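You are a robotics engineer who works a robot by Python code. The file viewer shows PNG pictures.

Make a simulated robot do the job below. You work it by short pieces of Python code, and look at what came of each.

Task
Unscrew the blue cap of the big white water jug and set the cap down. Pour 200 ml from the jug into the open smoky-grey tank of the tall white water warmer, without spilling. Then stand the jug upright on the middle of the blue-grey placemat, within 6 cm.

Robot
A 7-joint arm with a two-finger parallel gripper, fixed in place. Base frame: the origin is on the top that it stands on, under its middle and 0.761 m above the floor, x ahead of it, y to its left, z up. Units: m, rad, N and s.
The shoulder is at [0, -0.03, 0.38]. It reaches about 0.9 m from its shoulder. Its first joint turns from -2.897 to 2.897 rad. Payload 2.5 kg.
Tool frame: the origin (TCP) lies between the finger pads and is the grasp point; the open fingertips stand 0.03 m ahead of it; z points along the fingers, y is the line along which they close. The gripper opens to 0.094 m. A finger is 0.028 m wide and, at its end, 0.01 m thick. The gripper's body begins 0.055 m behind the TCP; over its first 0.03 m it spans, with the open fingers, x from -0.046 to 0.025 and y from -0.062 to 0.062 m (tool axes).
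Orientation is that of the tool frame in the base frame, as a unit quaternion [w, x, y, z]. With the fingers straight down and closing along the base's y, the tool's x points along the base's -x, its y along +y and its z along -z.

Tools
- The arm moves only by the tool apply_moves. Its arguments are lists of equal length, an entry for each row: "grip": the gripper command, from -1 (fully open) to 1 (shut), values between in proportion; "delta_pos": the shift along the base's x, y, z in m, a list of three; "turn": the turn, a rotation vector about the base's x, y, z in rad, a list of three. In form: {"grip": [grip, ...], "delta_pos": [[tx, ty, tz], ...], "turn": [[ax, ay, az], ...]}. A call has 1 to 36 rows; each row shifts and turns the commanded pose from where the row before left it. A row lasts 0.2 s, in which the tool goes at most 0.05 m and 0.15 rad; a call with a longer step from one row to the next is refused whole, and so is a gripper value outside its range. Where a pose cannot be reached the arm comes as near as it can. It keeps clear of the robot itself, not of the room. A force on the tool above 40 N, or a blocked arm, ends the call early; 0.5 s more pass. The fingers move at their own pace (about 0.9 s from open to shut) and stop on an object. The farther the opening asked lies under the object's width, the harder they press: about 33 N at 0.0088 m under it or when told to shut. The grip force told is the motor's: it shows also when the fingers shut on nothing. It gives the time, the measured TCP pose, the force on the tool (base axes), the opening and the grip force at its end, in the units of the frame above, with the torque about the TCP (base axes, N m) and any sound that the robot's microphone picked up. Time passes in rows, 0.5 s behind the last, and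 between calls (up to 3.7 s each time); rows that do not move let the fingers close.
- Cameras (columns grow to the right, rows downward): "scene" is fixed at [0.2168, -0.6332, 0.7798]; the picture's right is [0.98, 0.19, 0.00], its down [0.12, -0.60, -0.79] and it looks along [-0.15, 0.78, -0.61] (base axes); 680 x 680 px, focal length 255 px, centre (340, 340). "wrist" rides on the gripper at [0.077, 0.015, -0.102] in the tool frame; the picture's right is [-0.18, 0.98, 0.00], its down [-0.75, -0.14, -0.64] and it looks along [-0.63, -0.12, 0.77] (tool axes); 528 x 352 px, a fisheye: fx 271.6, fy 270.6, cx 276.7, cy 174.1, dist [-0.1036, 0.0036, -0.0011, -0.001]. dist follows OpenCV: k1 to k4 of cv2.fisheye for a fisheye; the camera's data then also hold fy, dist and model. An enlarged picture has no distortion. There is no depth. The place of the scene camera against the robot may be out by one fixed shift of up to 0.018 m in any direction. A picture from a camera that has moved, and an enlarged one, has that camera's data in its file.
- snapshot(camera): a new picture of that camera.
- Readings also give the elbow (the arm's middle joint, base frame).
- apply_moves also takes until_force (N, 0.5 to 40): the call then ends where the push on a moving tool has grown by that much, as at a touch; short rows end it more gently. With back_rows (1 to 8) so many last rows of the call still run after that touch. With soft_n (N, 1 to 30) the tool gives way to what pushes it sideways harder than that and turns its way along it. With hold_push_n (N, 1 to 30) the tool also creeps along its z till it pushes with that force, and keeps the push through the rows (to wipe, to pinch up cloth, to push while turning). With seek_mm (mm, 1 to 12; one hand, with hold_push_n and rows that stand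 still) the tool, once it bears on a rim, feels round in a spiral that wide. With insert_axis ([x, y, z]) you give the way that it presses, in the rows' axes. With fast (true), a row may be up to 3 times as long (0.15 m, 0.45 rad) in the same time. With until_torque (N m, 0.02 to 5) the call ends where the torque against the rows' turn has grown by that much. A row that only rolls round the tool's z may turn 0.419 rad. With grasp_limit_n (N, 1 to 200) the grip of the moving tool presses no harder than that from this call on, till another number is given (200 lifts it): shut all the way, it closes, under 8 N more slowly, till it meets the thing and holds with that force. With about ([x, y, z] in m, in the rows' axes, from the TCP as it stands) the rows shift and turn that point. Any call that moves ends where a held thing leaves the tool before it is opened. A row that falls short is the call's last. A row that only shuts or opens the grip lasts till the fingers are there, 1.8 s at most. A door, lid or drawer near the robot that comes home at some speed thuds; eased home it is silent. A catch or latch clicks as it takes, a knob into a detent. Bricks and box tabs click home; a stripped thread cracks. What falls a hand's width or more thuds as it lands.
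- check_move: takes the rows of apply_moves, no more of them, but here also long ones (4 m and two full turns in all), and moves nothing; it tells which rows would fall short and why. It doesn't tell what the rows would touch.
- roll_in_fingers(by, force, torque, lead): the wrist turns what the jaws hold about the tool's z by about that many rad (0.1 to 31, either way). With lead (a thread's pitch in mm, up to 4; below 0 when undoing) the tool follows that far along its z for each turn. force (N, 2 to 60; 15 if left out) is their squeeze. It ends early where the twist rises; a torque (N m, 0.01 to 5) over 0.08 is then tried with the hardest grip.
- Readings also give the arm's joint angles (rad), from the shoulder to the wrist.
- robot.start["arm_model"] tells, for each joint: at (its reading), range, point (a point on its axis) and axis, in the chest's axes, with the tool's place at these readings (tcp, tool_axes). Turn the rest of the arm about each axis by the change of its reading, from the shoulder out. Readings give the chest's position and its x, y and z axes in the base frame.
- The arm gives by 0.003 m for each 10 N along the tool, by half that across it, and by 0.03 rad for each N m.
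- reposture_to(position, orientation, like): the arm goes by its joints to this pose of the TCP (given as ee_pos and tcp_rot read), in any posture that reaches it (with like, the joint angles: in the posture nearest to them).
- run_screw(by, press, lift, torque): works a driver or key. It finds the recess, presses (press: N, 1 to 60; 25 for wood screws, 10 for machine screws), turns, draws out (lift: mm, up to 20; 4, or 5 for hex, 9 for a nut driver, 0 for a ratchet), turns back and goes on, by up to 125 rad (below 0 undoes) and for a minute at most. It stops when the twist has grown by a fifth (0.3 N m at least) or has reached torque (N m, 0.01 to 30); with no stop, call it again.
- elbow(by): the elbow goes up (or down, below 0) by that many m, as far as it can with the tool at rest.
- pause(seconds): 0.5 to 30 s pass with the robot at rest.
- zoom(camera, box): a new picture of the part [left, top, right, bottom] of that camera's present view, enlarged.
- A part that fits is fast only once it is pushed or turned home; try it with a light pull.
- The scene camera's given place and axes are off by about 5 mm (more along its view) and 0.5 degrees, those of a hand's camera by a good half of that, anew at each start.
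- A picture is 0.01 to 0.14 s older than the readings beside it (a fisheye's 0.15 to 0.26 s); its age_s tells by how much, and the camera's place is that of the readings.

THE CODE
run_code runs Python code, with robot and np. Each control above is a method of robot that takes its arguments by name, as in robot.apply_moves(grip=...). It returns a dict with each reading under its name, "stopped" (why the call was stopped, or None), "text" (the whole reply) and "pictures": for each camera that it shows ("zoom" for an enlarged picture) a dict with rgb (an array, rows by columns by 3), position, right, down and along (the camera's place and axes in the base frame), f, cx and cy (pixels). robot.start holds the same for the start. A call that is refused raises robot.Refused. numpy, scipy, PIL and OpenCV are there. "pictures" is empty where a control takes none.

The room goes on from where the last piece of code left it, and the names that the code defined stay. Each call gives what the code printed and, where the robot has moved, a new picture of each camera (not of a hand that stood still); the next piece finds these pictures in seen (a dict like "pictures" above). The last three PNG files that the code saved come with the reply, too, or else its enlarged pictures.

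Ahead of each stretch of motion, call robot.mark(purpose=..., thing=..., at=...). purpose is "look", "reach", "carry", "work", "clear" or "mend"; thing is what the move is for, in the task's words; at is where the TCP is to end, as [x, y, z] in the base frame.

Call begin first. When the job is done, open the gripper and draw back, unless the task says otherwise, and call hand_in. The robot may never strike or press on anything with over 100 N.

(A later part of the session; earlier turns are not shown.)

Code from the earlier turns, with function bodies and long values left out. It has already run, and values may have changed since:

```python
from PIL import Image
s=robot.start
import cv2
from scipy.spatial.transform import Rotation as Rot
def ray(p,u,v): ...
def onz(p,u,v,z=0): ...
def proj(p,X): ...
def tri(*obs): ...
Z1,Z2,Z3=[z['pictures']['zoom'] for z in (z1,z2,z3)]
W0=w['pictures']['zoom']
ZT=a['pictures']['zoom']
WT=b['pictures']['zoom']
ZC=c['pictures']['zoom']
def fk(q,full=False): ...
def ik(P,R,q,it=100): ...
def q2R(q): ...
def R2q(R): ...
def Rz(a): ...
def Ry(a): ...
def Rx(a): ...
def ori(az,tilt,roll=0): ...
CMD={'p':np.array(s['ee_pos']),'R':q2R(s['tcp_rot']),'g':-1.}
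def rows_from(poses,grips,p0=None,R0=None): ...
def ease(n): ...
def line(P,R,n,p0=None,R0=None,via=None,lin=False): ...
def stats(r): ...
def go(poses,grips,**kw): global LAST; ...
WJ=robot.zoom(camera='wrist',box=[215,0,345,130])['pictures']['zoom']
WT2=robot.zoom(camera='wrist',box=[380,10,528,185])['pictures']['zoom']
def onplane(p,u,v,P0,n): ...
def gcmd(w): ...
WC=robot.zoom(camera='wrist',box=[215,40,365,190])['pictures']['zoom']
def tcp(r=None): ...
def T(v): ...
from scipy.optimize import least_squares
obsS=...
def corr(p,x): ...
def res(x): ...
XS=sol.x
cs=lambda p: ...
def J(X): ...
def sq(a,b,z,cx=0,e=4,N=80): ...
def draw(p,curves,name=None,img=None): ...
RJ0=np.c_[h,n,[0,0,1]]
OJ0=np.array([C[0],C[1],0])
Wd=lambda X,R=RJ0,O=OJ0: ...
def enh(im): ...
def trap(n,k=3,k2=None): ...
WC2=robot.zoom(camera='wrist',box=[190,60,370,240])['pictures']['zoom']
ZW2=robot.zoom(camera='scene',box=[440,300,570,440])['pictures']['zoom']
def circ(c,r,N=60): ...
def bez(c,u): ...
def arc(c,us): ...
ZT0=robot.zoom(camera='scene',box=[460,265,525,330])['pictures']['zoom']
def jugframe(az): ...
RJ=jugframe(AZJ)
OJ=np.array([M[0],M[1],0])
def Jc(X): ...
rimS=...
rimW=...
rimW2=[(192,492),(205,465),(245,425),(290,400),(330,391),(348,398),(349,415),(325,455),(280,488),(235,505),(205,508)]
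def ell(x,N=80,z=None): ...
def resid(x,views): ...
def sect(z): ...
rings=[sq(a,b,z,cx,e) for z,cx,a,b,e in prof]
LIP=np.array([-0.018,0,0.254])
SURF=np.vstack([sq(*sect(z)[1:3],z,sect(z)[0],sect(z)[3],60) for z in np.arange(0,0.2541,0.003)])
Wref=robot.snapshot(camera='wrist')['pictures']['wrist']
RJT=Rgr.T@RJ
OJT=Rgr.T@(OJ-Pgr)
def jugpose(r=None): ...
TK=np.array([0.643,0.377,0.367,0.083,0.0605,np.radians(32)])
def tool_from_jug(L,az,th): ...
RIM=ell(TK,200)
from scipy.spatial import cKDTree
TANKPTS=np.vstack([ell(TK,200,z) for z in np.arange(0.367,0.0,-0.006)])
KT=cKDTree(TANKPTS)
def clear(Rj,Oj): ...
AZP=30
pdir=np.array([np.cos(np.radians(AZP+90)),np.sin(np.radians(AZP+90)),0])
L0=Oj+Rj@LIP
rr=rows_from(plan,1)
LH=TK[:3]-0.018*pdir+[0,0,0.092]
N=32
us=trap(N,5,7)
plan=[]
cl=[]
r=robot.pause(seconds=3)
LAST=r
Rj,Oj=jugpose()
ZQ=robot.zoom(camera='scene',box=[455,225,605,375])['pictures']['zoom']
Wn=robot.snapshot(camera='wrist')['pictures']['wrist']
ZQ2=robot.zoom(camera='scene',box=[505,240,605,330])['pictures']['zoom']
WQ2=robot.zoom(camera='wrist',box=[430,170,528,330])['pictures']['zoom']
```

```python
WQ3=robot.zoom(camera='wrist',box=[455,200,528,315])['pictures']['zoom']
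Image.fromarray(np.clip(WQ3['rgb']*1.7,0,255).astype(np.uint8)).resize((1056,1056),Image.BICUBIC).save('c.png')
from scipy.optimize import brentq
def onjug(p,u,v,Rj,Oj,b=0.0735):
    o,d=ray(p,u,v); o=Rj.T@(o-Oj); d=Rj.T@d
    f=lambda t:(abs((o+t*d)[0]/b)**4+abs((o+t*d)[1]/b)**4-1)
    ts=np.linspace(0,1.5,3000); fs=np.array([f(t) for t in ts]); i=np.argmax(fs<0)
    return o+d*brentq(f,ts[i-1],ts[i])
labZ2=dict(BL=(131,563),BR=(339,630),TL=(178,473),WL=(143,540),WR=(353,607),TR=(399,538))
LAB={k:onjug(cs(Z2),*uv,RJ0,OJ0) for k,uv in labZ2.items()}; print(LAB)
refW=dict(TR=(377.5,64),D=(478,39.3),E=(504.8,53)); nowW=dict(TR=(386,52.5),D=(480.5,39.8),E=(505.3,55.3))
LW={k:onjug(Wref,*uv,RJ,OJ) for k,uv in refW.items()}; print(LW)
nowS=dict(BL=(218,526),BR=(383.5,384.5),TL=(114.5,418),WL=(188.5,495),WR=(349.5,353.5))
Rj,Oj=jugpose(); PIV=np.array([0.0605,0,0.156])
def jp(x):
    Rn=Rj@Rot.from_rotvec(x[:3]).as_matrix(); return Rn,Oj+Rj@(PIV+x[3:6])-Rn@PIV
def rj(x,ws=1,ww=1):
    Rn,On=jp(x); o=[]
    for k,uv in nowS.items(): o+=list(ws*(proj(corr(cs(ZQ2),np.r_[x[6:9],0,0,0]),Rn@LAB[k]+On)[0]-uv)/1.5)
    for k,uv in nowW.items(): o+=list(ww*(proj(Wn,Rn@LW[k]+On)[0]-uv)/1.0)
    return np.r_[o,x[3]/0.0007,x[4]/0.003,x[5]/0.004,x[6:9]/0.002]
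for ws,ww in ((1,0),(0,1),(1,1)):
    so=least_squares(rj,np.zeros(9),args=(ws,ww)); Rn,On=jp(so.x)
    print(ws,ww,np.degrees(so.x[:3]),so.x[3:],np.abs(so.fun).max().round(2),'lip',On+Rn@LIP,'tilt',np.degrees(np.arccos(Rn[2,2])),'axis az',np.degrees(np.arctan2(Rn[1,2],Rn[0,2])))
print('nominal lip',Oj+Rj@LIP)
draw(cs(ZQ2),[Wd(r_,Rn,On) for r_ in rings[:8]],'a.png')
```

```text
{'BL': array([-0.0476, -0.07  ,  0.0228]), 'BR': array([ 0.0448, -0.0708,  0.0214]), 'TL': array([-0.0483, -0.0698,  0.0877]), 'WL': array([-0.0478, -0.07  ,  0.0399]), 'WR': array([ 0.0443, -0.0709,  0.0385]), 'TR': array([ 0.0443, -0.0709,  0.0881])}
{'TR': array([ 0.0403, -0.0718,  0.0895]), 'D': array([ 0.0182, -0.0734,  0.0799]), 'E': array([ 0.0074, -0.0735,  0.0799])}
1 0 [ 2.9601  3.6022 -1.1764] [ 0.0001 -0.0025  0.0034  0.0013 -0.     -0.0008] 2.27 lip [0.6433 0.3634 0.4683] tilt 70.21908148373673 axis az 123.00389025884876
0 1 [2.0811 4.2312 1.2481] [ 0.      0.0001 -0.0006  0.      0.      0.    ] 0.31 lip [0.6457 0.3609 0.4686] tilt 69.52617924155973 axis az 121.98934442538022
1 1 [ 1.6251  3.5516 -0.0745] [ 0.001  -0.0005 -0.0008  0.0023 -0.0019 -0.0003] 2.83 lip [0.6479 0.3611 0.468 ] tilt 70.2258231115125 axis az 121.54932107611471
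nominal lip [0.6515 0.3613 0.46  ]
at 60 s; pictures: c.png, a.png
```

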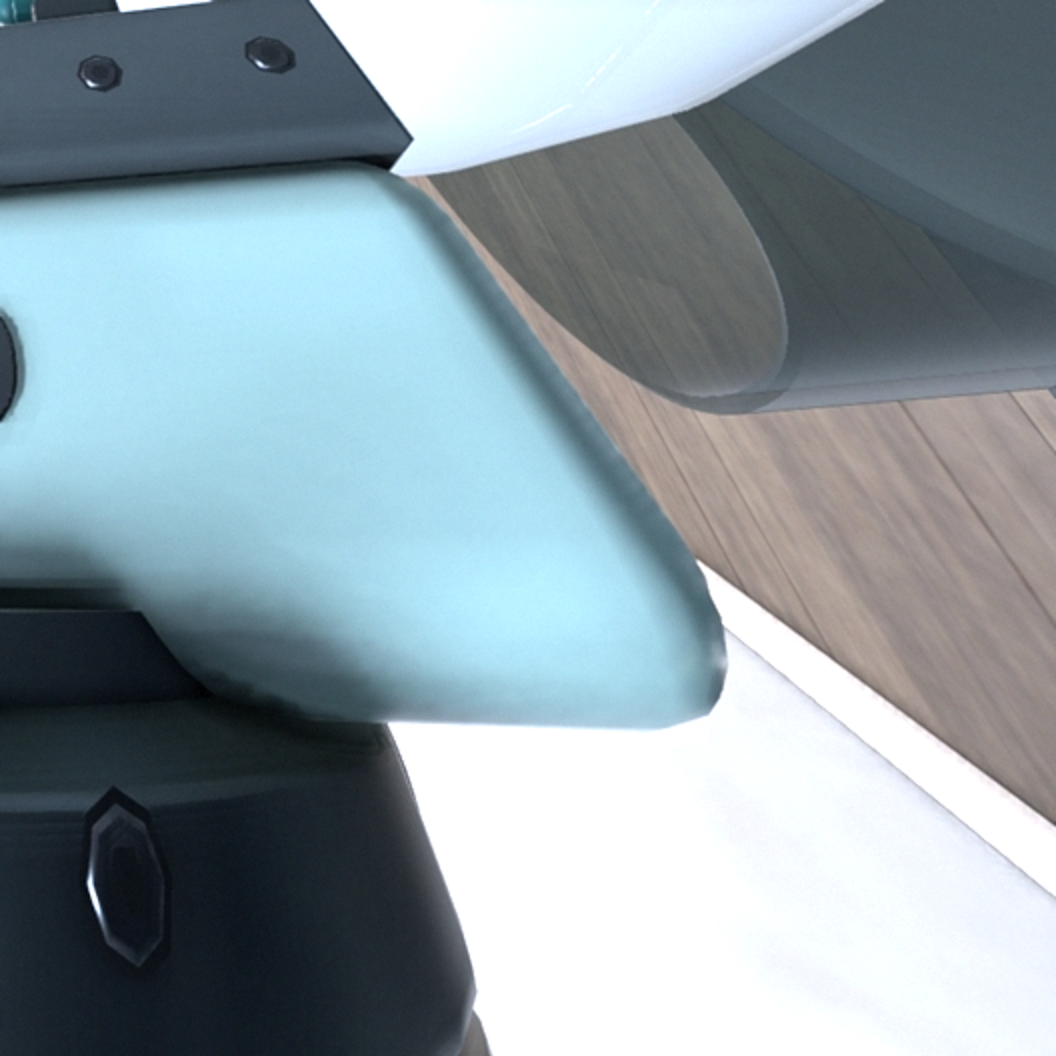

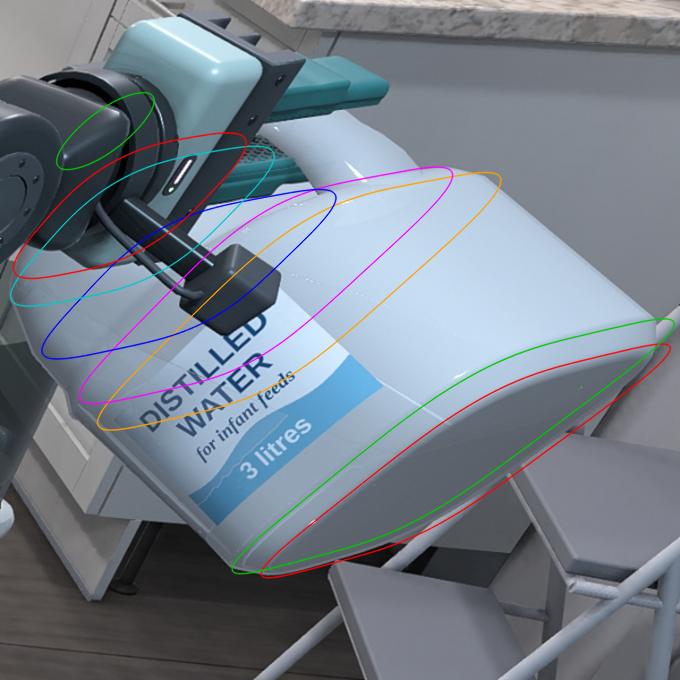

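```python
rimW3=[(x/2,y/2) for x,y in [(440,190),(480,245),(540,312),(600,360),(660,395),(720,413),(770,403),(794,370),(791,300),(763,235),(722,170),(680,115)]]
def cw(p,x):
    B=np.c_[p['right'],p['down'],p['along']] 
    return corr(p,np.r_[B@x[:3],B@x[3:6]])
# all wrist pictures share the raw camera's axes only if unturned; take the mount axes from the tool instead
WR=np.c_[[-0.18,0.98,0.0],[-0.75,-0.14,-0.64],[-0.63,-0.12,0.77]]
print(WT['along'],W0['along'],s['pictures']['wrist']['along'],WQ3['along'],Wn['along'])
wtips=[(WC2,None)]
def allres(x):
    xt=x[:6]; xs=x[6:12]; xw=x[12:18]; ee=x[18]; o=[]
    c,s_=np.cos(xt[5]),np.sin(xt[5])
    for p,pts,wt in [(corr(ZT,xs),rimS,1/1.2),(cw(WT,xw),rimW,1/1.5),(cw(WT2,xw),rimW2,1/2),(cw(WQ3,xw),rimW3,1/1.5)]:
        for uv in pts:
            X=onz(p,*uv,xt[2])-xt[:3]; u=c*X[0]+s_*X[1]; v=-s_*X[0]+c*X[1]
            o.append(wt*((abs(u/xt[3])**ee+abs(v/xt[4])**ee)**(1/ee)-1)*70)
    for p,X,uv in obsS: o+=list((proj(corr(p,xs),X)[0]-uv)/p['f']*1000)
    for ob in ([(corr(ZC,xs),431,123),(cw(WC,xw),215,254),(cw(WJ,xw),279.5,441)],[(cw(WC2,xw),241,278),(corr(ZW2,xs),351,266)],[(corr(Z1,xs),147,430),(cw(WT2,xw),130,272),(cw(W0,xw),138,237)]):
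        A=np.zeros((3,3));b=np.zeros(3);RR=[]
        for p,u,v in ob:
            oo,d=ray(p,u,v);Mm=np.eye(3)-np.outer(d,d);A+=Mm;b+=Mm@oo;RR.append((oo,Mm))
        X=np.linalg.solve(A,b)
        for oo,Mm in RR: o+=list(Mm@(X-oo)/0.001)
    return np.r_[o,xs[:3]/0.01,xs[3:]/0.008,xw[:3]/0.003,xw[3:]/0.005,(ee-2)/0.3]
so=least_squares(allres,np.r_[TK,XS,np.zeros(6),2],x_scale=0.01); print(so.x[:6],so.x[6:12],so.x[12:18],so.x[18],np.sqrt(np.mean(so.fun**2)))
cov=np.linalg.inv(so.jac.T@so.jac); print(np.sqrt(np.diag(cov))[:6])
TK2=so.x[:6]; XS2=so.x[6:12]; XW2=so.x[12:18]
draw(corr(ZT,XS2),[ell(TK2)],'a.png'); draw(cw(WQ3,XW2),[ell(TK2)],'b.png'); draw(cw(WT2,XW2),[ell(TK2)],'c.png')
```

```text
[ 0.6322 -0.1183 -0.7658] [ 0.6322 -0.1183 -0.7658] [ 0.6322 -0.1183 -0.7658] [0.3659 0.9063 0.2113] [0.3659 0.9063 0.2113]
[0.6374 0.3676 0.3693 0.0793 0.0583 0.5621] [ 0.0056  0.0047 -0.0062 -0.0043 -0.0067 -0.001 ] [-0.0026 -0.0024  0.0047  0.0016  0.003  -0.0022] 2.2260397688285063 0.8790498180069327
[0.0008 0.0017 0.0012 0.0006 0.0004 0.0148]
at 60 s; pictures: a.png, b.png, c.png
```

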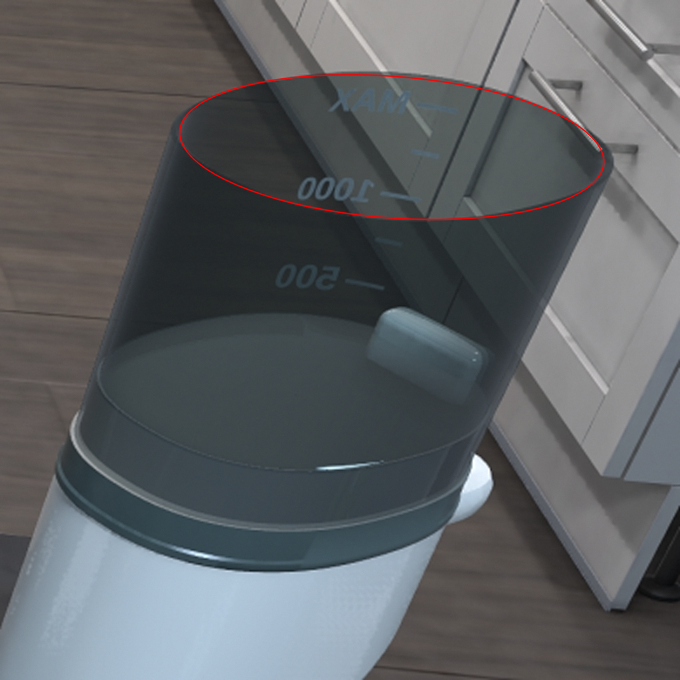

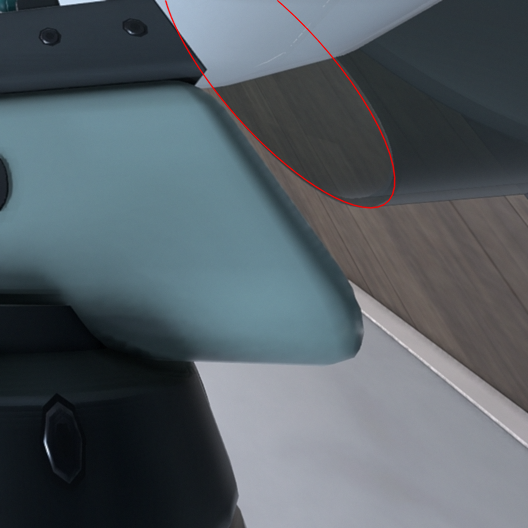

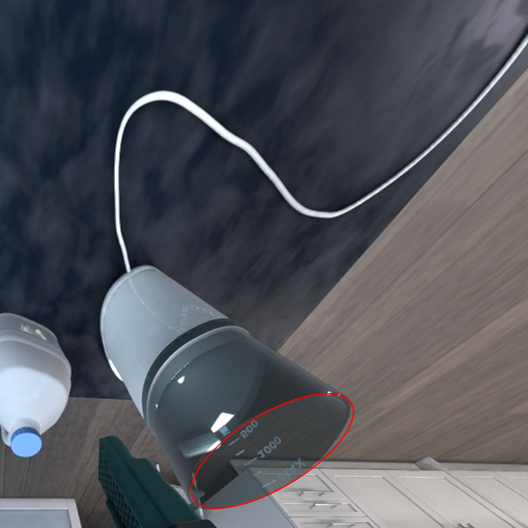

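```python
TK=TK2.copy(); RIM=ell(TK,200); EE=2.23
TANKPTS=np.vstack([ell(TK,200,z) for z in np.arange(TK[2],0.2,-0.004)]); KT=cKDTree(TANKPTS)
cs2=lambda p:corr(p,XS2)
def tankring(z,t,shr=0.0):
    a=TK[3]-shr; b=TK[4]-shr; c,s_=np.cos(TK[5]),np.sin(TK[5])
    u=a*np.sign(np.cos(t))*np.abs(np.cos(t))**(2/EE); v=b*np.sign(np.sin(t))*np.abs(np.sin(t))**(2/EE)
    return np.c_[TK[0]+c*u-s_*v,TK[1]+s_*u+c*v,np.full(len(t),z)]
lev=[(99,375),(115,405),(160,437),(220,459),(290,470),(350,467),(410,457),(460,440),(120,342),(170,324),(240,314),(310,315)]
tt=np.linspace(0,2*np.pi,2000)
def rl(x):
    uv=proj(cs2(ZT),tankring(x[0],tt,x[1])); return [np.linalg.norm(uv-q,axis=1).min() for q in lev]
so=least_squares(rl,[0.268,0.003],x_scale=0.001,diff_step=1e-3); print('level',so.x,so.fun.round(1)); ZL0,SHR=so.x
# scale marks on the far wall
for nm,uv in [('500',(365,284)),('750',(389,241)),('1000',(400,197)),('1250',(425,154)),('MAX',(436,108))]:
    o,d=ray(cs2(ZT),*uv); ts=np.linspace(1.1,1.3,4000); X=o+ts[:,None]*d; c,s_=np.cos(TK[5]),np.sin(TK[5])
    u=c*(X[:,0]-TK[0])+s_*(X[:,1]-TK[1]); v=-s_*(X[:,0]-TK[0])+c*(X[:,1]-TK[1])
    ins=(np.abs(u/(TK[3]-0.001))**EE+np.abs(v/(TK[4]-0.001))**EE)<1; print(nm,X[np.where(ins)[0][-1]])
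from scipy.ndimage import map_coordinates,gaussian_filter1d
ta=np.radians(np.linspace(175,255,120)); zs=np.arange(0.255,0.305,0.0001)
def levelimg(p):
    g=p['rgb'].astype(float).mean(2); pp=cs2(p)
    uv=proj(pp,np.vstack([tankring(z,ta,SHR) for z in zs])); return map_coordinates(g,[uv[:,1],uv[:,0]],order=1).reshape(len(zs),len(ta))
def level(p):
    I=levelimg(p); pr=np.median(gaussian_filter1d(I,4,axis=0)-gaussian_filter1d(I,14,axis=0),axis=1); i=np.argmax(pr[20:-20])+20
    return zs[i],pr[i]
ZTb=robot.zoom(camera='scene',box=[460,265,525,330])['pictures']['zoom']
print(level(ZT),level(ZT0),level(ZTb))
I=levelimg(ZTb); Image.fromarray(np.clip((I[::-1]-30)*4,0,255).astype(np.uint8)).resize((600,500)).save('b.png')
draw(cs2(ZTb),[tankring(ZL0,tt,SHR),tankring(ZL0+0.014,ta,SHR)],'a.png')
```

```text
level [0.2694 0.0033] [4.1 3.  0.2 1.  2.2 0.6 1.2 2.  1.2 1.4 0.3 0.3]
500 [0.676  0.4314 0.2847]
750 [0.6779 0.4308 0.3039]
1000 [0.6756 0.4315 0.3219]
1250 [0.6777 0.4309 0.3403]
MAX [0.6752 0.4317 0.3584]
(np.float64(0.26919999999999844), np.float64(1.2784676736985716)) (np.float64(0.26919999999999844), np.float64(1.2762591503926473)) (np.float64(0.26909999999999845), np.float64(1.4390048808321154))
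at 60 s; pictures: b.png, a.png
```

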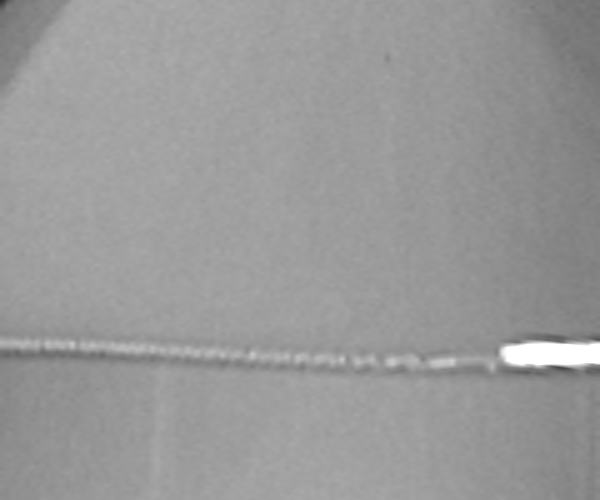

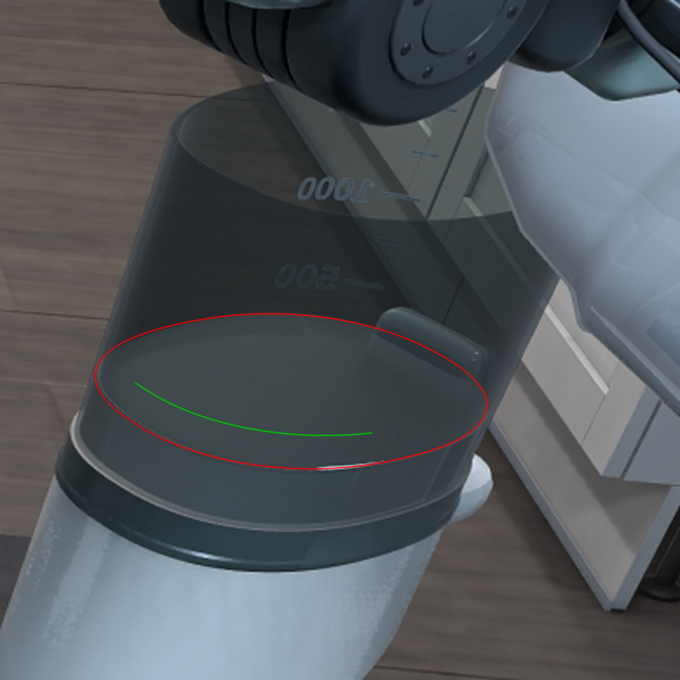

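```python
Rj,Oj=jugpose()
Rn,On=jp(np.r_[np.radians([2.2,3.8,0.0]),0.0003,-0.001,0.0005])
P,R=tcp(); RJT0,OJT0=RJT.copy(),OJT.copy(); RJT=R.T@Rn; OJT=R.T@(On-P)
AZP=32; pdir=np.array([np.cos(np.radians(AZP+90)),np.sin(np.radians(AZP+90)),0])
def lipfor(th): return TK[:3]-0.019*pdir+[0,0,0.050-0.001*(min(th,90)-84)]
def pourpose(th): return tool_from_jug(lipfor(th),AZP,th)[:2]
Pt,Rt,Rj_,Oj_=tool_from_jug(lipfor(84),AZP,84); print('clear',[round(clear(*tool_from_jug(lipfor(t),AZP,t)[2:]),4) for t in (80,84,88,92)])
ps=line(Pt,Rt,12); print('path clear',min(clear(R_@RJT,P_+R_@OJT) for P_,R_ in ps))
LV0=0.26917; W0_=15.30
def gauge():
    p=robot.zoom(camera='scene',box=[460,265,525,330])['pictures']['zoom']; z,c=level(p); return (z-LV0)*13450,c,p
def quiet(poses):
    global LAST
    LAST=robot.apply_moves(**rows_from(poses,1)); CMD['p'],CMD['R']=poses[-1]
    if LAST['stopped']: print('STOPPED',LAST['text'])
    return LAST
def report(th):
    v,c,p=gauge(); f=LAST.get('mean force',LAST['contact_force']); 
    print(f"t={LAST['clock']:.1f} th={th:.2f} gauge={v:.0f} ml (c={c:.2f}) weight={(W0_+f[2])*102:.0f} ml f={f} m={LAST['moment']}"); return v,c,p,(W0_+f[2])*102
robot.mark(purpose='work',thing='big white water jug',at=[float(x) for x in pourpose(90)[0]])
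TH=84; quiet(ps); v,c,p,wv=report(TH)
while v<4 and TH<89 and LAST['stopped'] is None:
    quiet([pourpose(TH+d) for d in (0.25,0.5,0.75,1.0)]); TH+=1; v,c,p,wv=report(TH)
Image.fromarray(p['rgb']).save('a.png')
ZQ3=robot.zoom(camera='scene',box=[455,235,605,345])['pictures']['zoom']
Rj,Oj=jugpose(); draw(cs2(ZQ3),[Wd(r_,Rj,Oj) for r_ in (rings[0],rings[5],rings[-1])]+[RIM],'b.png')
```

```text
clear [np.float64(0.0127), np.float64(0.0149), np.float64(0.0166), np.float64(0.0194)]
path clear 0.014867363067473887
t=62.6 th=84.00 gauge=-1 ml (c=1.43) weight=10 ml f=[0.2, -0.4, -15.2] m=[0.6, 0.63, -0.02]
t=63.9 th=85.00 gauge=0 ml (c=1.38) weight=71 ml f=[0.6, -0.6, -14.6] m=[0.59, 0.53, 0.0]
t=65.7 th=86.00 gauge=-1 ml (c=1.65) weight=20 ml f=[0.0, 0.2, -15.1] m=[0.59, 0.56, 0.0]
t=67.2 th=87.00 gauge=-1 ml (c=1.43) weight=71 ml f=[-0.2, 0.2, -14.6] m=[0.63, 0.58, 0.05]
t=68.9 th=88.00 gauge=-1 ml (c=1.45) weight=-20 ml f=[0.6, -0.7, -15.5] m=[0.66, 0.57, 0.0]
t=70.4 th=89.00 gauge=-1 ml (c=1.46) weight=31 ml f=[1.1, -0.2, -15.0] m=[0.67, 0.59, -0.02]
at 71 s; pictures: scene, wrist, a.png, b.png
```

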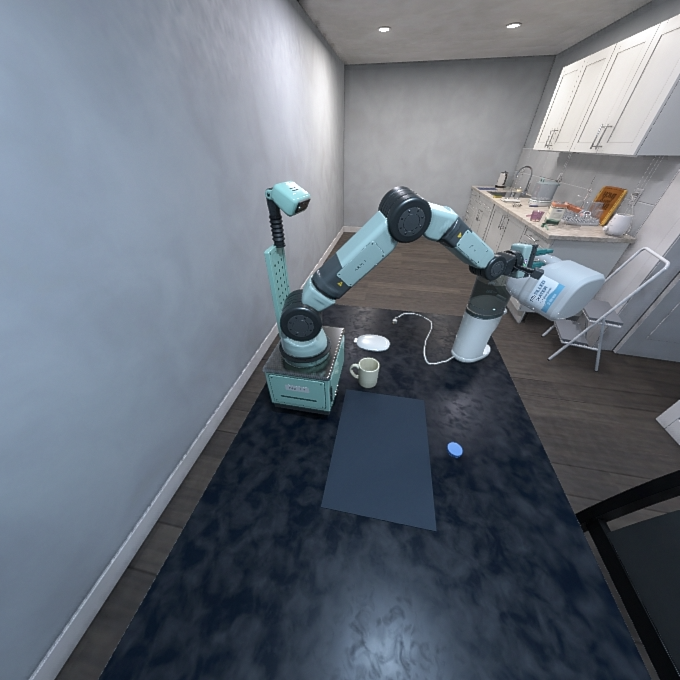

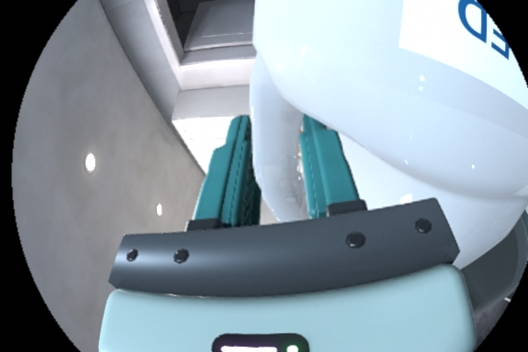

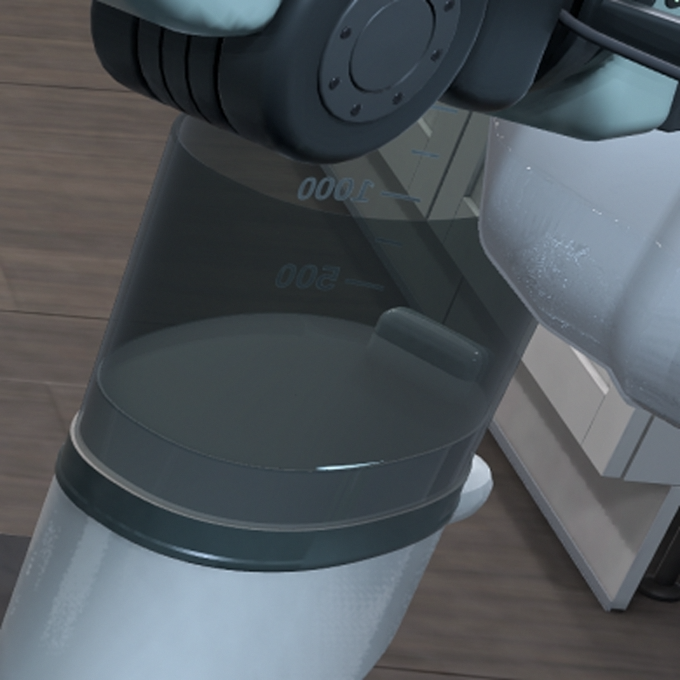

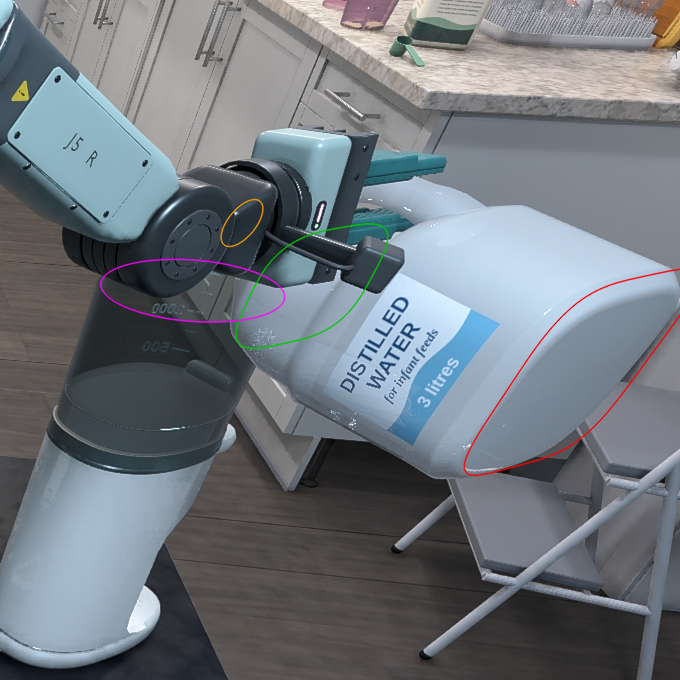

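```python
Wn2=robot.snapshot(camera='wrist')['pictures']['wrist']
r=robot.pause(seconds=2); print(r['mean force'],r['moment'],r['opening'],r['clock']); LAST=r
Wn3=robot.snapshot(camera='wrist')['pictures']['wrist']
ZQ4=robot.zoom(camera='scene',box=[505,240,605,330])['pictures']['zoom']
Image.fromarray(ZQ4['rgb']).resize((1360,1360),Image.BICUBIC).save('a.png')
Image.fromarray(np.hstack([cv2.resize(w_['rgb'][0:140,340:528],None,fx=4,fy=4,interpolation=cv2.INTER_CUBIC) for w_ in (Wn2,Wn3)])).save('b.png')
WQ5=robot.zoom(camera='wrist',box=[235,90,365,220])['pictures']['zoom']; Image.fromarray(WQ5['rgb']).save('c.png')
```

```text
[-0.11, -0.06, -15.36] [0.67, 0.58, 0.04] 0.0261 73.3
at 73 s; pictures: scene, wrist, a.png, b.png, c.png
```

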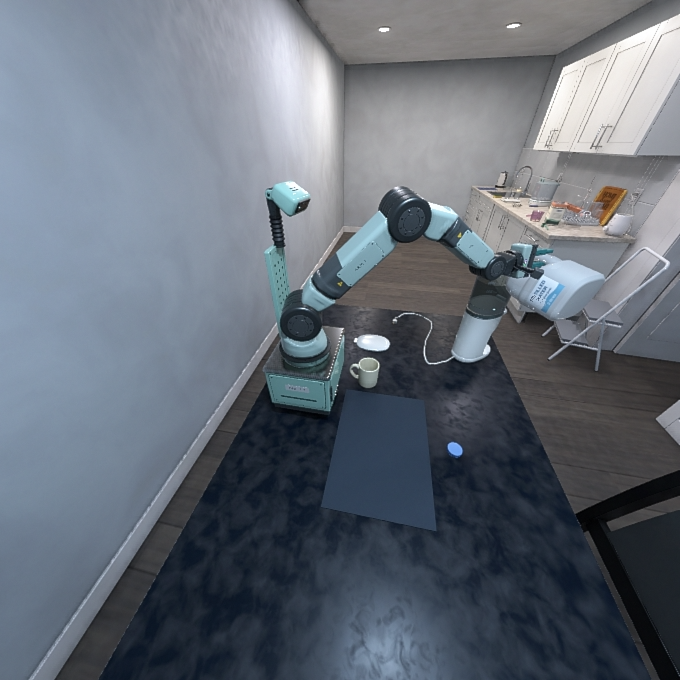

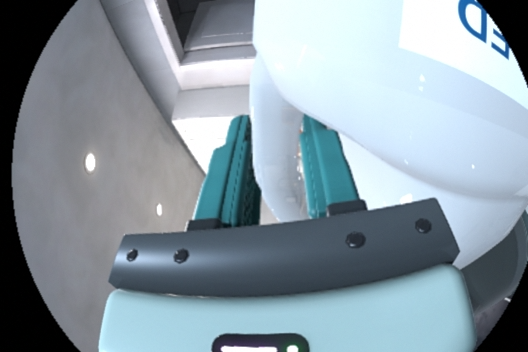

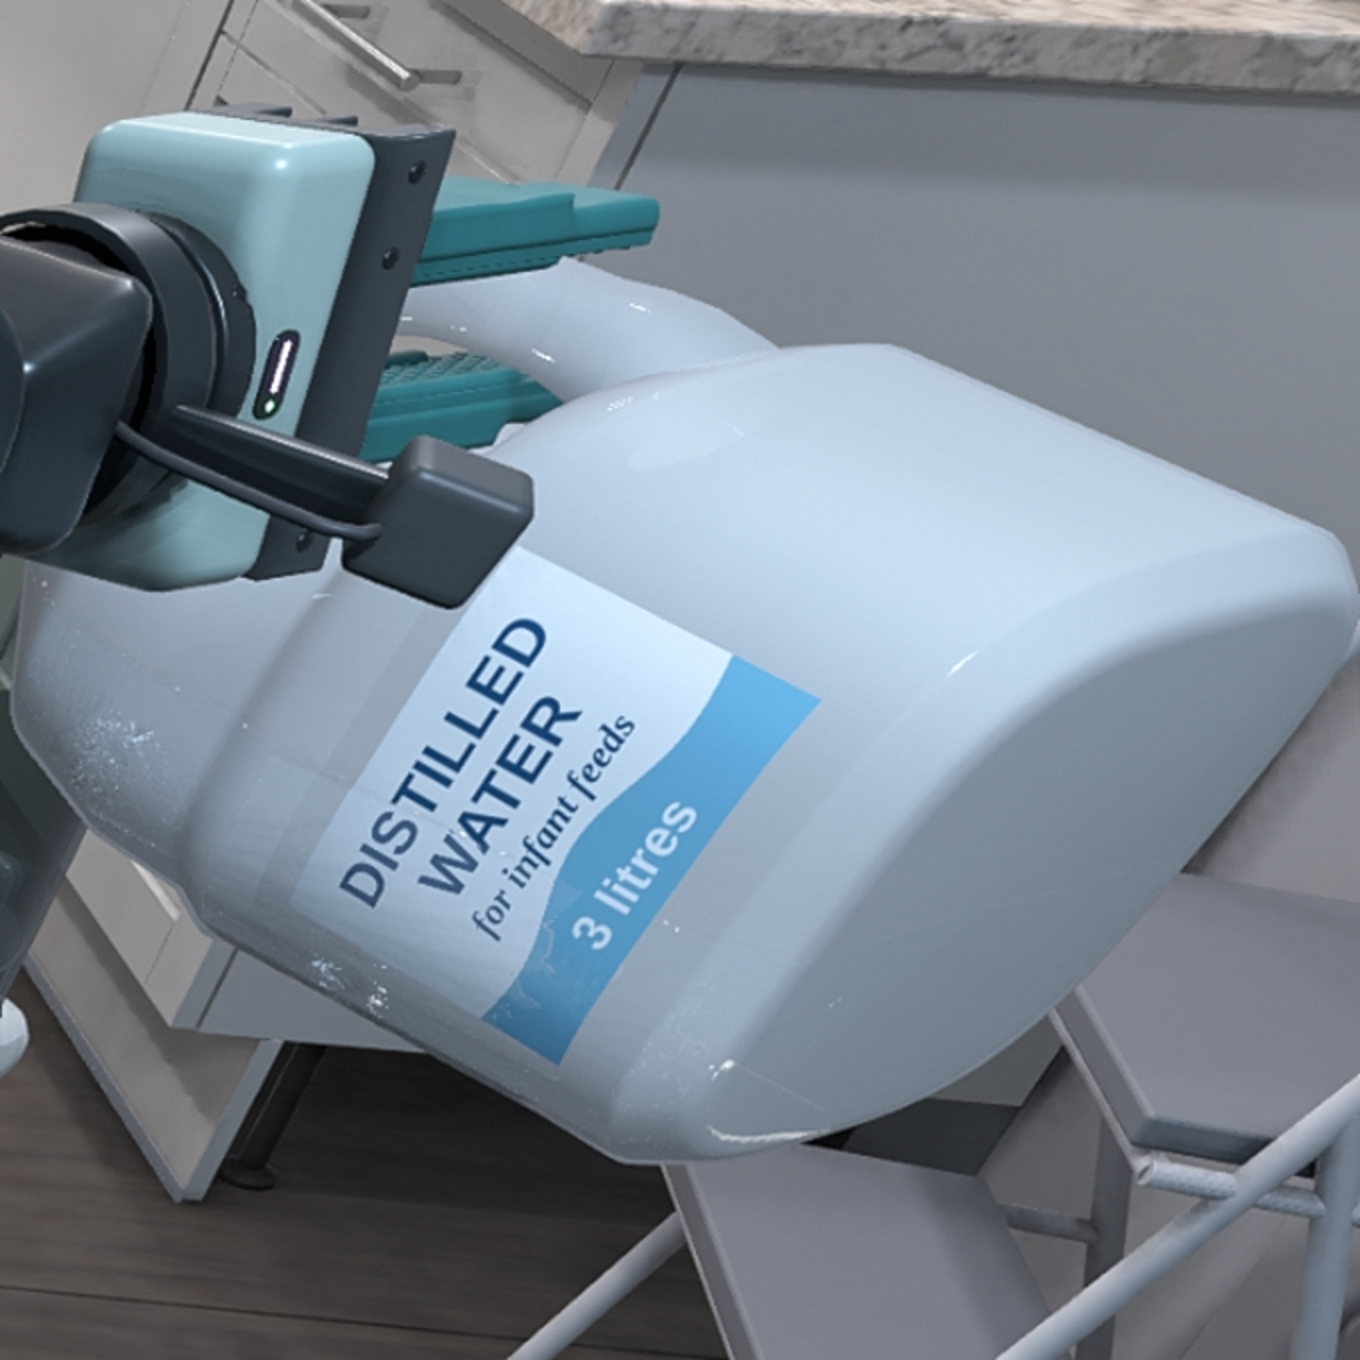

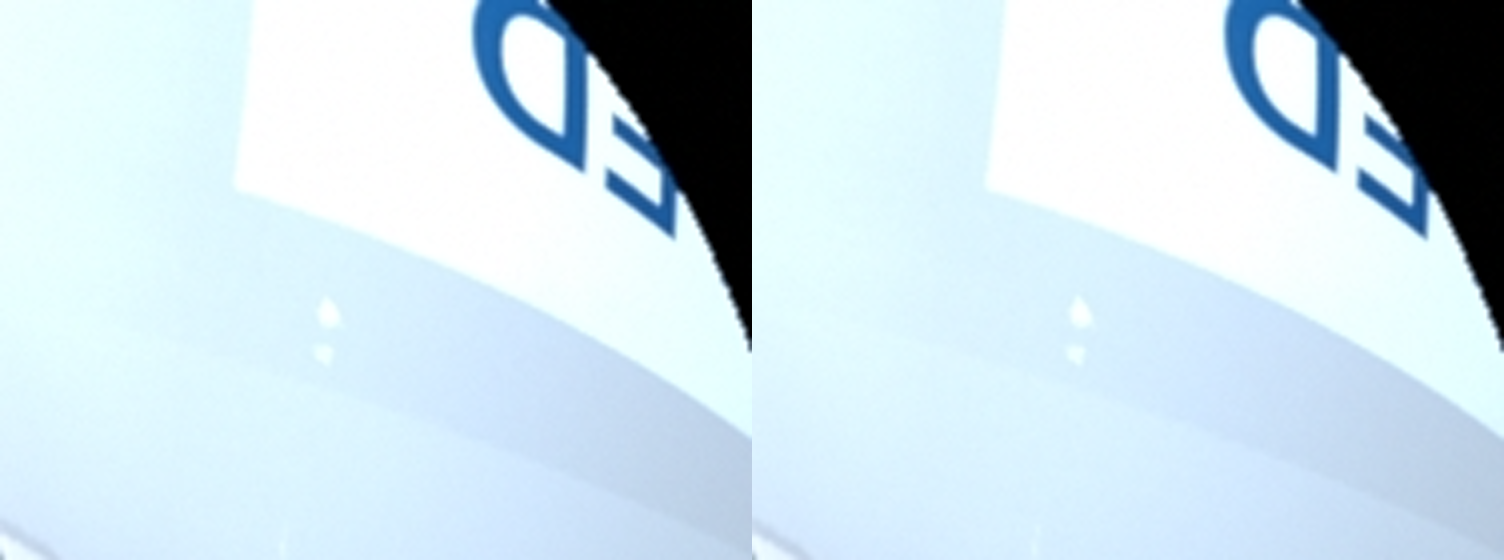

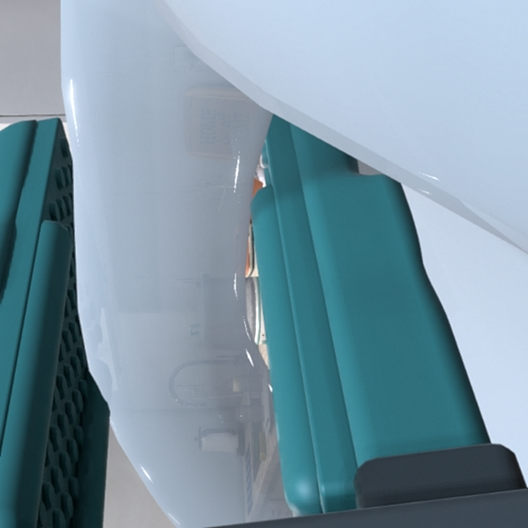

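```python
nowW=dict(TR=(340+234/4,187/4),D=(340+585/4,173/4),E=(340+676/4,240/4))
nowS=dict(BL=(558/2,1066/2),BR=(821/2,701/2),TL=(290/2,905/2),WL=(481/2,1017/2),WR=(733/2,654/2))
Wn=Wn3; ZQ2=ZQ4
Rj,Oj=jugpose(); sols=[]
for ws,ww in ((1,0),(0,1),(1,1)):
    so=least_squares(rj,np.zeros(9),args=(ws,ww)); Rn,On=jp(so.x); sols.append(so.x)
    print(ws,ww,np.degrees(so.x[:3]),so.x[3:],np.abs(so.fun).max().round(2),'lip',On+Rn@LIP,'tilt',np.degrees(np.arccos(Rn[2,2])),'axis az',np.degrees(np.arctan2(Rn[1,2],Rn[0,2])),'clear',clear(Rn,On))
print('nominal lip',Oj+Rj@LIP,np.degrees(np.arccos(Rj[2,2])),'target',lipfor(89))
P,R=tcp(); print('handle centre in tool',R.T@(On+Rn@PIV-P),'moment in tool',R.T@np.array(LAST['moment']))
```

```text
1 0 [ 2.808   3.501  -0.5059] [ 0.0001 -0.0018  0.0037  0.0012 -0.0003 -0.001 ] 1.76 lip [0.6379 0.3566 0.4206] tilt 85.12795353227176 axis az 124.45949967652456 clear 0.009248069275465976
0 1 [2.5152 3.7486 3.0658] [ 0.     -0.0006 -0.0023  0.      0.      0.    ] 0.57 lip [0.6384 0.3502 0.421 ] tilt 84.8024386148493 axis az 124.04877320101869 clear 0.013353116741713843
1 1 [0.7677 3.0083 1.2619] [ 0.0013  0.0004 -0.004   0.0036 -0.0033  0.0012] 2.75 lip [0.6451 0.3514 0.4208] tilt 85.60132346406436 axis az 122.36490723049621 clear 0.01642372000705036
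nominal lip [0.6473 0.3529 0.4142] 88.61910367306167 target [0.6475 0.3515 0.4143]
handle centre in tool [ 0.0037 -0.001   0.012 ] moment in tool [-0.1683 -0.0758  0.8677]
at 73 s; pictures: none, as the robot has not moved
```

```python
Rn,On=jp(np.r_[np.radians([2.3,3.5,1.2]),0.0003,-0.0005,-0.001])
P,R=tcp(); RJT=R.T@Rn; OJT=R.T@(On-P)
LP=On+Rn@LIP; TH0=np.degrees(np.arccos(Rn[2,2])); axp=np.cross([0,0,1],Rn[:,2]); axp/=np.linalg.norm(axp)
Pc0,Rc0=CMD['p'].copy(),CMD['R'].copy(); print(LP,TH0)
def pourpose(th):
    Q=Rot.from_rotvec(axp*np.radians(th-TH0)).as_matrix()
    return LP+Q@(Pc0-LP)+np.array([0,0,-0.0007*(th-TH0)]),Q@Rc0
robot.mark(purpose='work',thing='big white water jug',at=[float(x) for x in pourpose(91)[0]])
TH=TH0; quiet([pourpose(TH+d) for d in (0.3,0.8,1.4,2.0,2.5,2.8)]); TH+=2.8; v,c,p,wv=report(TH)
while v<4 and TH<92.5 and LAST['stopped'] is None:
    quiet([pourpose(TH+d) for d in (0.25,0.5,0.75,1.0)]); TH+=1; v,c,p,wv=report(TH)
Image.fromarray(p['rgb']).save('a.png')
```

```text
[0.6403 0.3526 0.4207] 85.0926615673123
t=74.9 th=87.89 gauge=-1 ml (c=1.52) weight=10 ml f=[0.4, 0.4, -15.2] m=[0.66, 0.56, -0.02]
t=76.4 th=88.89 gauge=-1 ml (c=1.52) weight=31 ml f=[0.5, 0.3, -15.0] m=[0.73, 0.58, 0.0]
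t=77.8 th=89.89 gauge=-1 ml (c=1.29) weight=0 ml f=[-0.2, 0.6, -15.3] m=[0.64, 0.56, -0.02]
t=79.4 th=90.89 gauge=4 ml (c=0.84) weight=41 ml f=[0.5, -0.1, -14.9] m=[0.7, 0.57, -0.02]
at 80 s; pictures: scene, wrist, a.png
```

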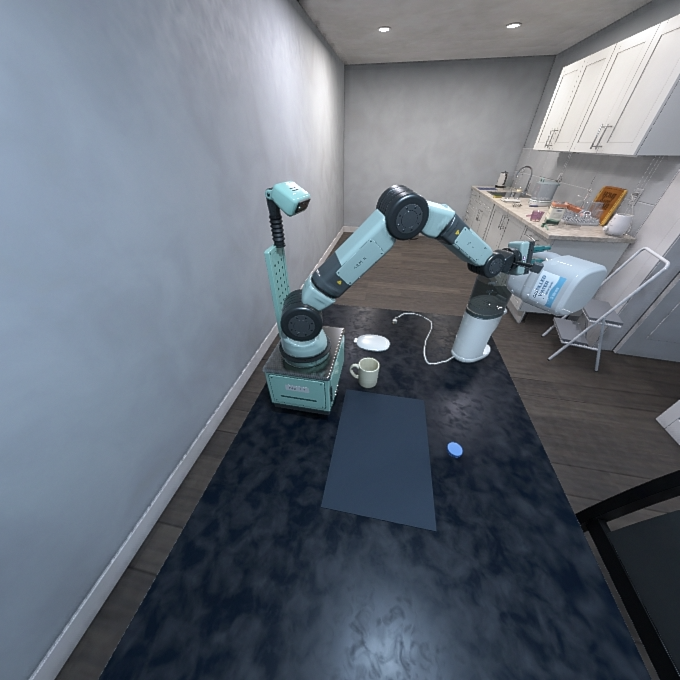

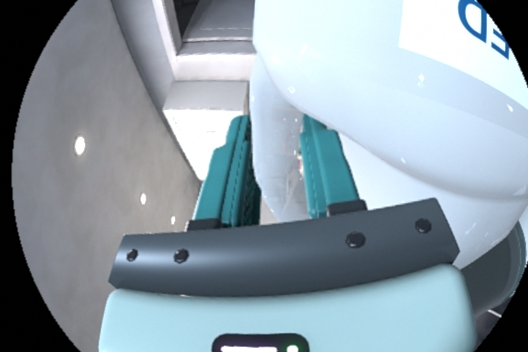

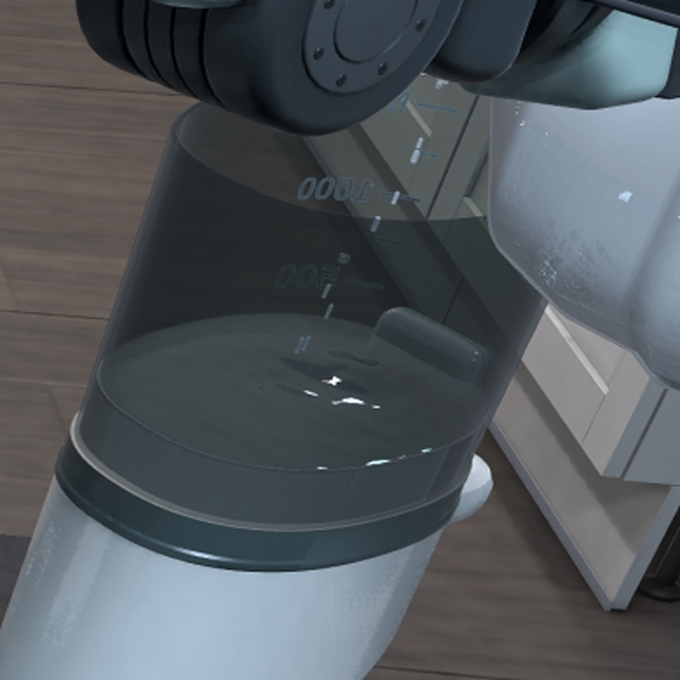

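```python
def gauge2(lo,hi):
    res_=robot.zoom(camera='scene',box=[460,265,525,330]); p=res_['pictures']['zoom']
    I=levelimg(p); D=gaussian_filter1d(I,5,axis=0)-gaussian_filter1d(I,16,axis=0)
    pr=np.clip(D,-3,3).mean(1); vs=(zs-LV0)*13450; m=(vs>=lo)&(vs<=hi); i=np.argmax(np.where(m,pr,-9))
    return vs[i],pr[i],p
OFF=(lambda I:(zs[np.argmax(np.clip(gaussian_filter1d(I,5,axis=0)-gaussian_filter1d(I,16,axis=0),-3,3).mean(1)[20:-20])+20]-LV0)*13450)(levelimg(ZTb)); print('zero',OFF)
robot.mark(purpose='work',thing='big white water jug',at=[float(x) for x in pourpose(93)[0]])
log=[]; v=4; flow=5; pics=[]; why='loop end'
for it in range(40):
    if (TH<92.3 and flow<20 and v<120) or (flow<7 and v<185 and TH<95 and it>3):
        quiet([pourpose(TH+d) for d in (0.2,0.4,0.6)]); TH+=0.6; wv=None
    else:
        LAST=robot.pause(seconds=0.5); wv=(W0_+LAST['mean force'][2])*102
    t=LAST['clock']; vv,c,p=gauge2(v-12,v+110); v=vv-OFF; log.append((t,v)); pics.append(p)
    if len(log)>=3: a=np.array(log[-3:]); flow=np.polyfit(a[:,0],a[:,1],1)[0]
    print(f"t={t:.1f} th={TH:.2f} v={v:.0f} c={c:.2f} flow={flow:.1f} w={wv if wv is None else round(wv)} fz={LAST['contact_force'][2]}")
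    if LAST['stopped']: why='stopped'; break
    if v+flow*1.15>=200: why='level'; break
    if wv is not None and wv>v+110: why='weight'; break
print(why)
back=[TH-d for d in (1.2,2.8,4.4,5.6,6.3,6.6)]
quiet([pourpose(a) for a in back]); TH=back[-1]
LAST=robot.pause(seconds=3); vv,c,p=gauge2(v-15,v+110); print('final gauge',vv-OFF,c,'weight',(W0_+LAST['mean force'][2])*102,LAST['clock'])
Image.fromarray(pics[len(pics)//2]['rgb']).save('a.png'); Image.fromarray(pics[-1]['rgb']).save('b.png'); Image.fromarray(p['rgb']).save('c.png')
```

```text
zero 15.198499999977122
t=80.7 th=91.49 v=22 c=0.92 flow=5.0 w=None fz=-14.1
t=82.1 th=92.09 v=44 c=0.84 flow=5.0 w=None fz=-14.7
t=83.3 th=92.69 v=102 c=0.74 flow=30.6 w=None fz=-14.9
t=84.3 th=92.69 v=141 c=0.64 flow=44.2 w=0 fz=-15.7
t=85.2 th=92.69 v=125 c=0.65 flow=12.5 w=71 fz=-14.0
t=86.2 th=92.69 v=100 c=0.45 flow=-22.0 w=110 fz=-14.7
t=87.5 th=93.29 v=160 c=0.57 flow=16.7 w=None fz=-13.9
t=88.5 th=93.29 v=169 c=0.27 flow=31.2 w=102 fz=-13.8
level
final gauge 139.8799999999846 0.20259125450497492 weight 121.38000000000014 93.5
at 93 s; pictures: scene, wrist, a.png, b.png, c.png
```

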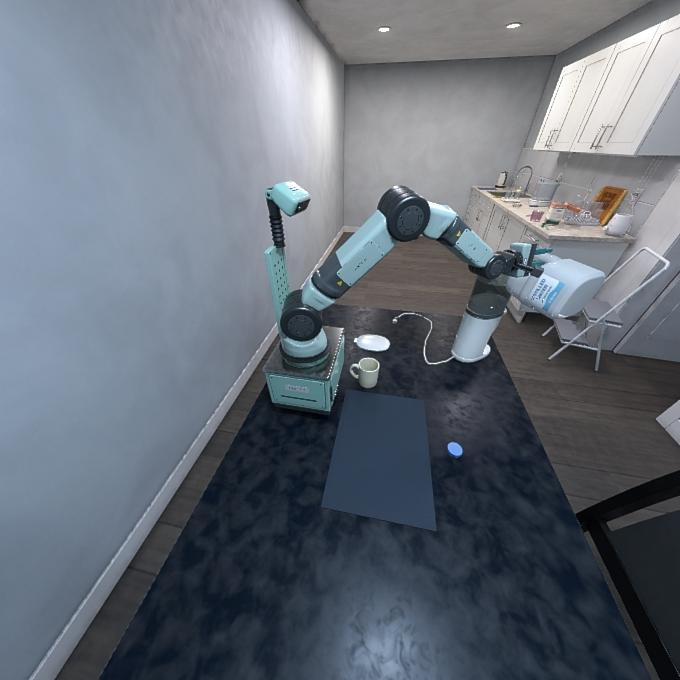

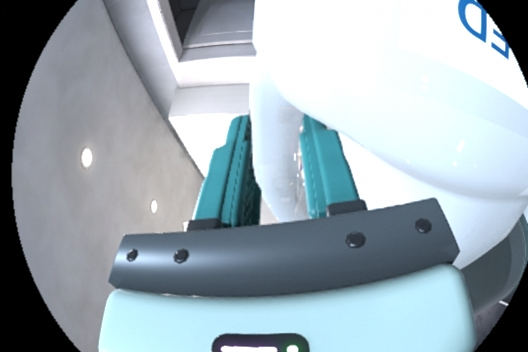

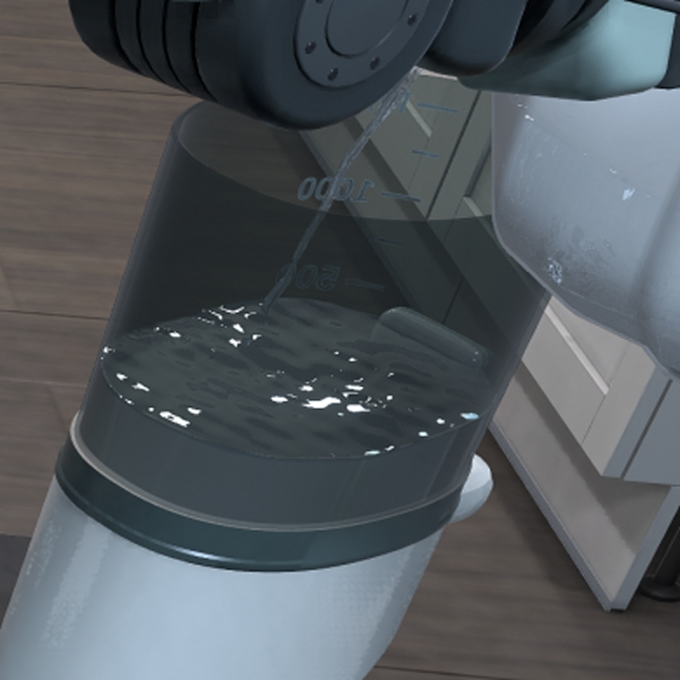

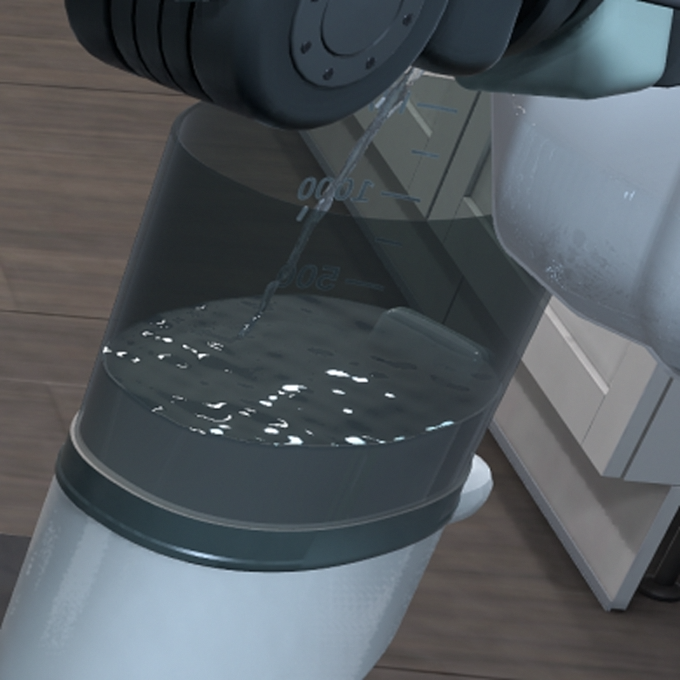

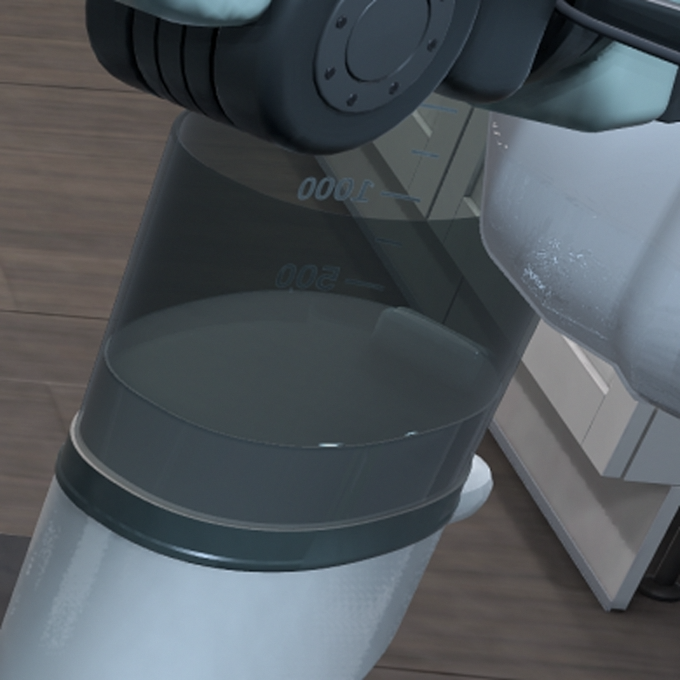

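```python
ZTc=robot.zoom(camera='scene',box=[460,265,525,330])['pictures']['zoom']
print('calm level',(level(ZTc)[0]-LV0)*13450,level(ZTc))
zs2=np.arange(0.262,0.295,0.0001)
taF=np.radians(np.linspace(170,290,160)); taB=np.radians(np.linspace(55,118,100))
def strip(p,ta_,ch):
    g=p['rgb'].astype(float); g=g@np.array(ch); uv=proj(cs2(p),np.vstack([tankring(z,ta_,SHR) for z in zs2]))
    return map_coordinates(g,[uv[:,1],uv[:,0]],order=1).reshape(len(zs2),len(ta_))
def gauge3(p):
    Bk=strip(p,taB,[.33,.34,.33]); Bk=np.minimum(Bk,np.median(Bk)+18)
    Fr=strip(p,taF,[0,-1,1.]); 
    out=[]
    for I in (Bk,Fr):
        d=-gaussian_filter1d(I.mean(1),7,order=1); i=np.argmax(d[15:-15])+15; out.append((zs2[i],d[i]))
    return out
g0=gauge3(ZTb); print(g0)
for (t,_),p in list(zip(log,pics))+[((99,0),ZTc)]:
    g1=gauge3(p); print(t,[(round((a[0]-b[0])*13450),round(a[1],2)) for a,b in zip(g1,g0)])
rowsimg=[]
for p in [ZTb]+pics+[ZTc]:
    rowsimg.append(np.hstack([np.clip((strip(p,taB,[.33,.34,.33])[::-1]-40)*5,0,255),np.clip((strip(p,taF,[0,-1,1.])[::-1])*18+60,0,255)]))
Image.fromarray(np.vstack([np.hstack(rowsimg[:5]),np.hstack(rowsimg[5:])]).astype(np.uint8)).save('a.png')
```

```text
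calm level 133.55849999996408 (np.float64(0.27909999999999735), np.float64(1.9969362113429838))
[(np.float64(0.26909999999999923), np.float64(0.6682020003507663)), (np.float64(0.2702999999999991), np.float64(0.10005572321882975))]
80.7 [(11, np.float64(0.58)), (12, np.float64(0.08))]
82.1 [(12, np.float64(0.48)), (34, np.float64(0.09))]
83.3 [(65, np.float64(0.36)), (39, np.float64(0.09))]
84.3 [(43, np.float64(0.59)), (54, np.float64(0.05))]
85.2 [(43, np.float64(0.35)), (59, np.float64(0.08))]
86.2 [(67, np.float64(0.55)), (93, np.float64(0.08))]
87.5 [(98, np.float64(0.58)), (75, np.float64(0.06))]
88.5 [(105, np.float64(0.67)), (106, np.float64(0.08))]
99 [(133, np.float64(0.69)), (118, np.float64(0.09))]
at 93 s; pictures: a.png
```

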